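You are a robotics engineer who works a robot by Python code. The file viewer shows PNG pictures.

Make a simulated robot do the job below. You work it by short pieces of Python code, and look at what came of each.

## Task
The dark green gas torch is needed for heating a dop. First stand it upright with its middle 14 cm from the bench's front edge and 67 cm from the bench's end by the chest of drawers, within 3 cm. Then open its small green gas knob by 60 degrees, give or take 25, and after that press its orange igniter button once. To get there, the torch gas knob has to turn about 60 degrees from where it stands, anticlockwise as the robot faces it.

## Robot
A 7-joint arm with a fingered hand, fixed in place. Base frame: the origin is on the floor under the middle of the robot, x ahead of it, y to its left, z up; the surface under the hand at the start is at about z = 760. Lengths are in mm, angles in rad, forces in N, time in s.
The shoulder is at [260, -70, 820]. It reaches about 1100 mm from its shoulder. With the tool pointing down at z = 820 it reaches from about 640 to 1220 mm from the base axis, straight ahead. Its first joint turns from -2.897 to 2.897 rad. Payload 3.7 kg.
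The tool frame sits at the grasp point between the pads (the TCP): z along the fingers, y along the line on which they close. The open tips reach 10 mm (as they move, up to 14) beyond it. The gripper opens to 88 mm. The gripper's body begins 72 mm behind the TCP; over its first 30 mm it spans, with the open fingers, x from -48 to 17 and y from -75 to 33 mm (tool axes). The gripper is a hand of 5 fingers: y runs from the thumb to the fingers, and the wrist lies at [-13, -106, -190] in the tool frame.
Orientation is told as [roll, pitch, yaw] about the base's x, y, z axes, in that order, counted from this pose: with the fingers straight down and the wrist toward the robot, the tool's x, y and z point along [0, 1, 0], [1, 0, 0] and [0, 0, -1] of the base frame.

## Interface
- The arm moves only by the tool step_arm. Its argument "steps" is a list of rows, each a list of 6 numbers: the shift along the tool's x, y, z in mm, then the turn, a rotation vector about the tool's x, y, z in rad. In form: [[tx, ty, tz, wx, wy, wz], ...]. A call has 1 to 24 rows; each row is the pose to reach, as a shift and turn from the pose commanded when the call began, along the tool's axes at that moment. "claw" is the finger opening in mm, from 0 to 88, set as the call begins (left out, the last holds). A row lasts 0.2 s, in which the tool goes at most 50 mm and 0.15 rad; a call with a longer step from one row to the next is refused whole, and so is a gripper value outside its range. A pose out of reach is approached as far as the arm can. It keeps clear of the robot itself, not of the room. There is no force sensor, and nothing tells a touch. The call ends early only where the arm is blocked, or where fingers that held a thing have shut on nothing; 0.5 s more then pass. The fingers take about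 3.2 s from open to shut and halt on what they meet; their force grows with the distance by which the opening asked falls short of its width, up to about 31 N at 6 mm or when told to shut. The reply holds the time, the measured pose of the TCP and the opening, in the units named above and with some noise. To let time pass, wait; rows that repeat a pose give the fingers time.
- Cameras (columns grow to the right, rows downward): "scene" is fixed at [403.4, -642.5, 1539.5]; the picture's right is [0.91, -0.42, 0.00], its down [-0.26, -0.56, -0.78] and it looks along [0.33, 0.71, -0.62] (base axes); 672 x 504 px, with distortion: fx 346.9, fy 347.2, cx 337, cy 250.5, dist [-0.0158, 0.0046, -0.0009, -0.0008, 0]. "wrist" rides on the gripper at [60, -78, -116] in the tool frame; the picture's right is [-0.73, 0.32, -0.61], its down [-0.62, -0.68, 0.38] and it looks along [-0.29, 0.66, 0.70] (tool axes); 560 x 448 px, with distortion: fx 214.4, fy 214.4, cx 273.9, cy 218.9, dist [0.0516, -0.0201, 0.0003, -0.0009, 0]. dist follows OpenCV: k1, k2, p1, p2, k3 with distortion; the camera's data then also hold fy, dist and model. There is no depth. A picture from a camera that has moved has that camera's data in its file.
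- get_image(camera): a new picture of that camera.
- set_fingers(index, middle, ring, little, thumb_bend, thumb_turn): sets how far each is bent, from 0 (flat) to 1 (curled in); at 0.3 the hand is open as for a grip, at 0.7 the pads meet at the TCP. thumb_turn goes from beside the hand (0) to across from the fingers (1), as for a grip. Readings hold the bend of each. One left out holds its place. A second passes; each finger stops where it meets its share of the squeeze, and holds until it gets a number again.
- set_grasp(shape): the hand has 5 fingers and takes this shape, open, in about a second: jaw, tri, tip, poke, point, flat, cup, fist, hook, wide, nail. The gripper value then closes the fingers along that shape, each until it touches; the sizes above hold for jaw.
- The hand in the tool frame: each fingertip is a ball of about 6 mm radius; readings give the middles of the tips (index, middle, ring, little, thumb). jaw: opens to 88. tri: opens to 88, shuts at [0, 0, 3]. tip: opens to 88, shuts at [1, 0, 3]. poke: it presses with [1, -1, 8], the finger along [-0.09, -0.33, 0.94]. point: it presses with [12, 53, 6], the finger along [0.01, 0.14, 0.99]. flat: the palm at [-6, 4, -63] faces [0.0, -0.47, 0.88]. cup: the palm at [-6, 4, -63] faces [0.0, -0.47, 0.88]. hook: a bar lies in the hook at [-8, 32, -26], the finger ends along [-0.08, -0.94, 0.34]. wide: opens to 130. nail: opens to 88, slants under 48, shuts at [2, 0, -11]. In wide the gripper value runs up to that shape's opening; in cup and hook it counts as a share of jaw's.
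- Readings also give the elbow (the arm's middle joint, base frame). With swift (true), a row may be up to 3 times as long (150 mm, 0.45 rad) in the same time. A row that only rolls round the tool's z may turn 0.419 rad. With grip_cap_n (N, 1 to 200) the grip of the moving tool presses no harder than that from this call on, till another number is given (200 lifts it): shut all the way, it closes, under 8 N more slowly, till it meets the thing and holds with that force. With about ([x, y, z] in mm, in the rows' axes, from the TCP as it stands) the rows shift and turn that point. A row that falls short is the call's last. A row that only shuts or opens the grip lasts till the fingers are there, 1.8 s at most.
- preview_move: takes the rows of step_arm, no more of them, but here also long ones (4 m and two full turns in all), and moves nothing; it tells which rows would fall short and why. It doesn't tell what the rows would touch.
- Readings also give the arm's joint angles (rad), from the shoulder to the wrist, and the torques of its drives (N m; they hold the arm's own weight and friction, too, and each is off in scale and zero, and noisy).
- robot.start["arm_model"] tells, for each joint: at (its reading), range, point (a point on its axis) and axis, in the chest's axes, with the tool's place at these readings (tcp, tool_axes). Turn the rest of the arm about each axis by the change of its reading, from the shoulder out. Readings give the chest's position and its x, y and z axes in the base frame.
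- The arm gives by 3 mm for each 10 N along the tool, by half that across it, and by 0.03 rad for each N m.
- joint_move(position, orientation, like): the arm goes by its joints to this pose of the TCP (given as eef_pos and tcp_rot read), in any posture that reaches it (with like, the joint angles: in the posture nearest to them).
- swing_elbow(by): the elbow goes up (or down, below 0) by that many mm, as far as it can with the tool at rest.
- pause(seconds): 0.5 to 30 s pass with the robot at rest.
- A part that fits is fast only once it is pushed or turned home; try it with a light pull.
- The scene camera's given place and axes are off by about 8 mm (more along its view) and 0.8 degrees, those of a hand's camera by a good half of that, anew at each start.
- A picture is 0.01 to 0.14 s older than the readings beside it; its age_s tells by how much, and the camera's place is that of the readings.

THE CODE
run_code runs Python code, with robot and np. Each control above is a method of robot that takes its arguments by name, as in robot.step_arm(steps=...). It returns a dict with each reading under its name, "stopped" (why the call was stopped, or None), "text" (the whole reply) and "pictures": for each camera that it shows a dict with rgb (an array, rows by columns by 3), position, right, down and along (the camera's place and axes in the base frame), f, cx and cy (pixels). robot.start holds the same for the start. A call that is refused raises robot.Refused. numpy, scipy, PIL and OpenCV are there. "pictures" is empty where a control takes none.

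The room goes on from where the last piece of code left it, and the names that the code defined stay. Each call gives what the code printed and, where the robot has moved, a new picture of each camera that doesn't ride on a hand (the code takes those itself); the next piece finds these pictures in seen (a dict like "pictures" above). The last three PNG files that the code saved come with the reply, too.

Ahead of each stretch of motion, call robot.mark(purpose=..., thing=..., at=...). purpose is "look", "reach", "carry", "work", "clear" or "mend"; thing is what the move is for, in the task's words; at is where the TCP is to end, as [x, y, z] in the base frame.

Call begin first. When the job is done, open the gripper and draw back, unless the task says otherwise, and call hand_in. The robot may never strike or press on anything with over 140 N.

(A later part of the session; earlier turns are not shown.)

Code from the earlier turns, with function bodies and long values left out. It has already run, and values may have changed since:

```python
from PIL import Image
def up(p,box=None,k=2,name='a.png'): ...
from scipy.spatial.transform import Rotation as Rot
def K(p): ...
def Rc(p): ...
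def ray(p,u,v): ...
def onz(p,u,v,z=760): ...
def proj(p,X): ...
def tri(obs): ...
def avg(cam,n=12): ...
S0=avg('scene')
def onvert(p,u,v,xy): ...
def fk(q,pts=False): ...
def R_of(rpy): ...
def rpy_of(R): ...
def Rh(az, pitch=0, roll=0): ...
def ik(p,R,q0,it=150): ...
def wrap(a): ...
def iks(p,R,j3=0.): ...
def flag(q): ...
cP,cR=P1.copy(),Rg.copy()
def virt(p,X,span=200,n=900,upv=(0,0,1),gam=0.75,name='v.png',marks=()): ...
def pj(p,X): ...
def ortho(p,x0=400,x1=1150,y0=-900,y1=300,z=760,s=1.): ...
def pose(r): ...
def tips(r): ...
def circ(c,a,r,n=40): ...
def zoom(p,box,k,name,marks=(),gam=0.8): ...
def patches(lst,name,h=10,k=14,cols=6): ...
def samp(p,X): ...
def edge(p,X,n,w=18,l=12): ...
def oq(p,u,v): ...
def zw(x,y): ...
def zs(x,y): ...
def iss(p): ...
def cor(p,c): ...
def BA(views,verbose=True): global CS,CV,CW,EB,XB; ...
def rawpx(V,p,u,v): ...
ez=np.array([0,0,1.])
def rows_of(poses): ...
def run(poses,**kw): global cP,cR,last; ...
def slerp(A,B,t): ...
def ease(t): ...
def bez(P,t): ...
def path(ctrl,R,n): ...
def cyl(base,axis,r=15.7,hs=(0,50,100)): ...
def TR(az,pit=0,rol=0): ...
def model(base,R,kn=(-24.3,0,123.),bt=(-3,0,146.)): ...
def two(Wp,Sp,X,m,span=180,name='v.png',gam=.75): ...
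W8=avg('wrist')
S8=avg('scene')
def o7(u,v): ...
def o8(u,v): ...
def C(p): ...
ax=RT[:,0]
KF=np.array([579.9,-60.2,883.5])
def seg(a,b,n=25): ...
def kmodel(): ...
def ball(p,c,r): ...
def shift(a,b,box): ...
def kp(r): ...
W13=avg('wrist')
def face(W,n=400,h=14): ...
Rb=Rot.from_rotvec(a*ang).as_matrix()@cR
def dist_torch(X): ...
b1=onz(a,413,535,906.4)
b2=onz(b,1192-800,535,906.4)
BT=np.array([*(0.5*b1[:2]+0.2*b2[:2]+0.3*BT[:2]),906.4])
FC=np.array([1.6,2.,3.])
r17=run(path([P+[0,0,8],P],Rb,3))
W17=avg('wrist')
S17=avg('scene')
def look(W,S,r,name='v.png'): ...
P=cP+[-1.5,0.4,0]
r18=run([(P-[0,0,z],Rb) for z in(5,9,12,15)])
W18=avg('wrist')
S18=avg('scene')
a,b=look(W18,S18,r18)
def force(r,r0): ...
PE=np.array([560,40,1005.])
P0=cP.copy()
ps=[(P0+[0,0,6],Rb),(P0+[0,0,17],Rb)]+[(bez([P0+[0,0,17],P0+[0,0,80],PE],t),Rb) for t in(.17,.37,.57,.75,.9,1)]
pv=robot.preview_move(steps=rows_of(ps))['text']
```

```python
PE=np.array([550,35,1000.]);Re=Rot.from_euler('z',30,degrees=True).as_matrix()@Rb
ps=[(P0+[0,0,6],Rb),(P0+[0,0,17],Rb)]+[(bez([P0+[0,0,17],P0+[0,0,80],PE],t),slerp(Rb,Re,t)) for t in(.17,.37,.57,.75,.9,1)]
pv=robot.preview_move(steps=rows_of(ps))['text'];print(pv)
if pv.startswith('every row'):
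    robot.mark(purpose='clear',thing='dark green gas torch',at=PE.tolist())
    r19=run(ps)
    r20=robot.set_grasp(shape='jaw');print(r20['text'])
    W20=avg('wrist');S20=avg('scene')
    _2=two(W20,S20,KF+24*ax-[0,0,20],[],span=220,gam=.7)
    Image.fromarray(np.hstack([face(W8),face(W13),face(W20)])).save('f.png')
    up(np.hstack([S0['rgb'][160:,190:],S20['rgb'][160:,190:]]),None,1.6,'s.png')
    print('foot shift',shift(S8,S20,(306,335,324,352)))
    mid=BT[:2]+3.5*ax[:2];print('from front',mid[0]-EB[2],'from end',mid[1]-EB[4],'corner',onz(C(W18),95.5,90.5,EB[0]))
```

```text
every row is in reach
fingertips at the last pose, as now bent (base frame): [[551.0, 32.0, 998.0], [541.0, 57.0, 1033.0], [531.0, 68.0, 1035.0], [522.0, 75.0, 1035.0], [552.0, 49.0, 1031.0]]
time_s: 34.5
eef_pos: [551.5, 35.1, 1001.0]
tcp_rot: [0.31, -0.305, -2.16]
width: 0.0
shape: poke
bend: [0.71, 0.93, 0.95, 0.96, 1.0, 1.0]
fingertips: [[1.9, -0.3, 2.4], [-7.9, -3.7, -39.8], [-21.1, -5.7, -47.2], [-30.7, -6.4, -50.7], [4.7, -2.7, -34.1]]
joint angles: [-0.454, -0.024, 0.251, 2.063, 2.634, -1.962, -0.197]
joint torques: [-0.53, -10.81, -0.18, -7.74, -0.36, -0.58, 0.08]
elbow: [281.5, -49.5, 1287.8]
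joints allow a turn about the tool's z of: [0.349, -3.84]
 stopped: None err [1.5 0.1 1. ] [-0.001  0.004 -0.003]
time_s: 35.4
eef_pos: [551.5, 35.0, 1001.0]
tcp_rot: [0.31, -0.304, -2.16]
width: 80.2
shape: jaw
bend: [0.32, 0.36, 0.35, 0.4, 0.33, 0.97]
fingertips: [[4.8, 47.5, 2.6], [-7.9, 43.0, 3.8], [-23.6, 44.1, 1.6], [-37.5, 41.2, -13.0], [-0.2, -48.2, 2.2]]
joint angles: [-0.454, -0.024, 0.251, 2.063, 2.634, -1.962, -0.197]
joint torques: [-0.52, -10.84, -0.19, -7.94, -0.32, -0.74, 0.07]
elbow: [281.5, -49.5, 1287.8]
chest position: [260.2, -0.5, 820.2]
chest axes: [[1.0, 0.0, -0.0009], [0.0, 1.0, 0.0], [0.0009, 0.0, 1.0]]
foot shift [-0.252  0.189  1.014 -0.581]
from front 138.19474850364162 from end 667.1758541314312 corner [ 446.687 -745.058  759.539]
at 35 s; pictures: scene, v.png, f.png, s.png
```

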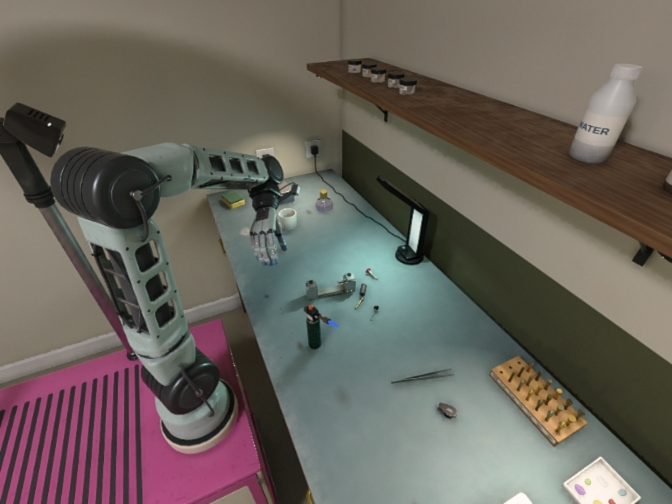

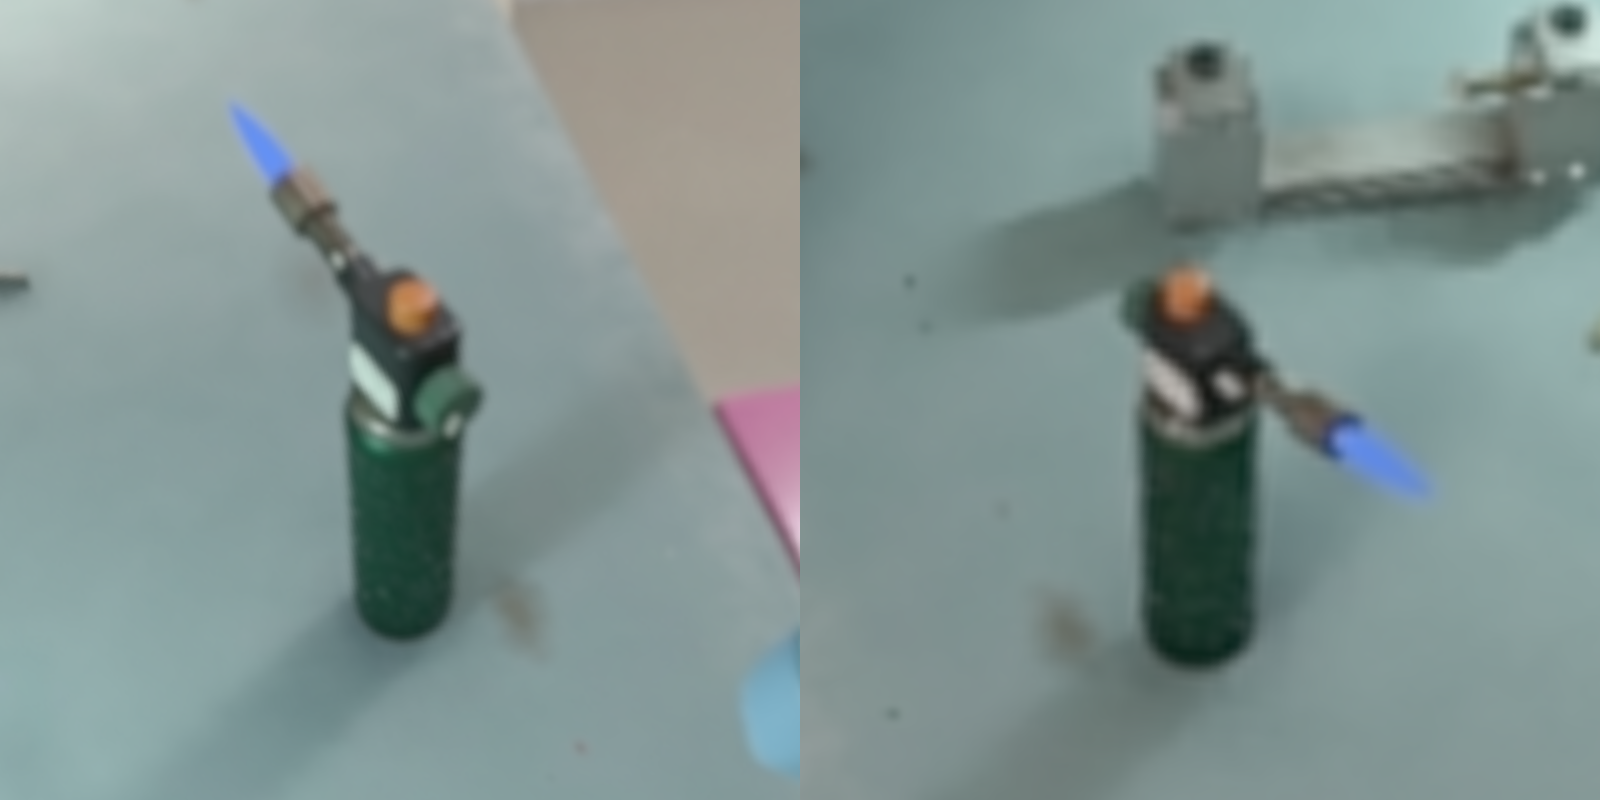

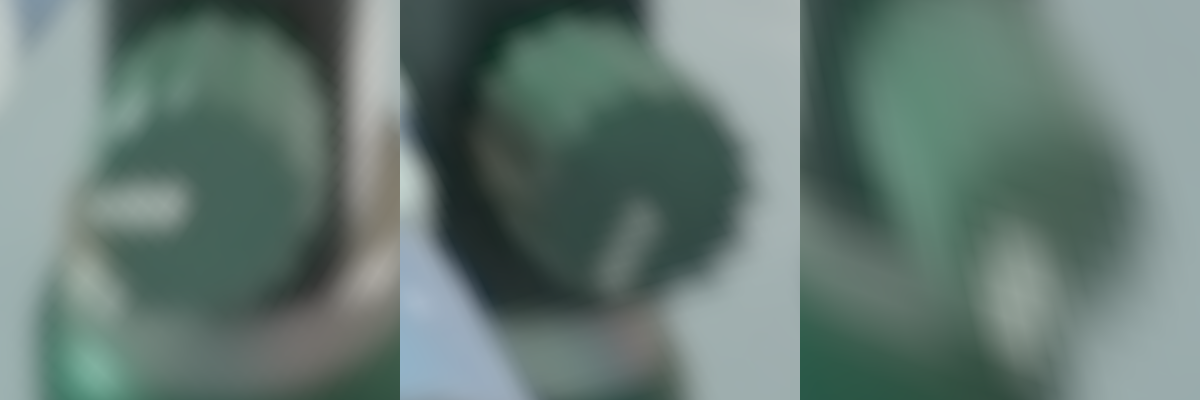

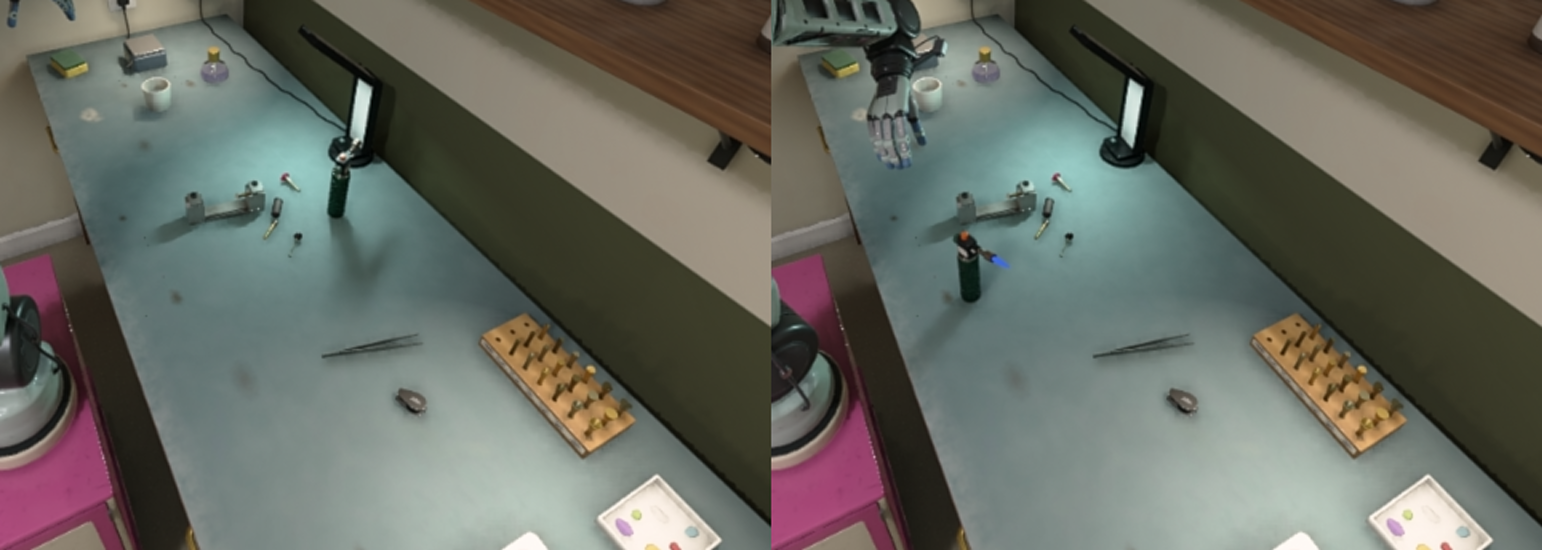

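Request:
hand_in()

```text
Handed in.
```

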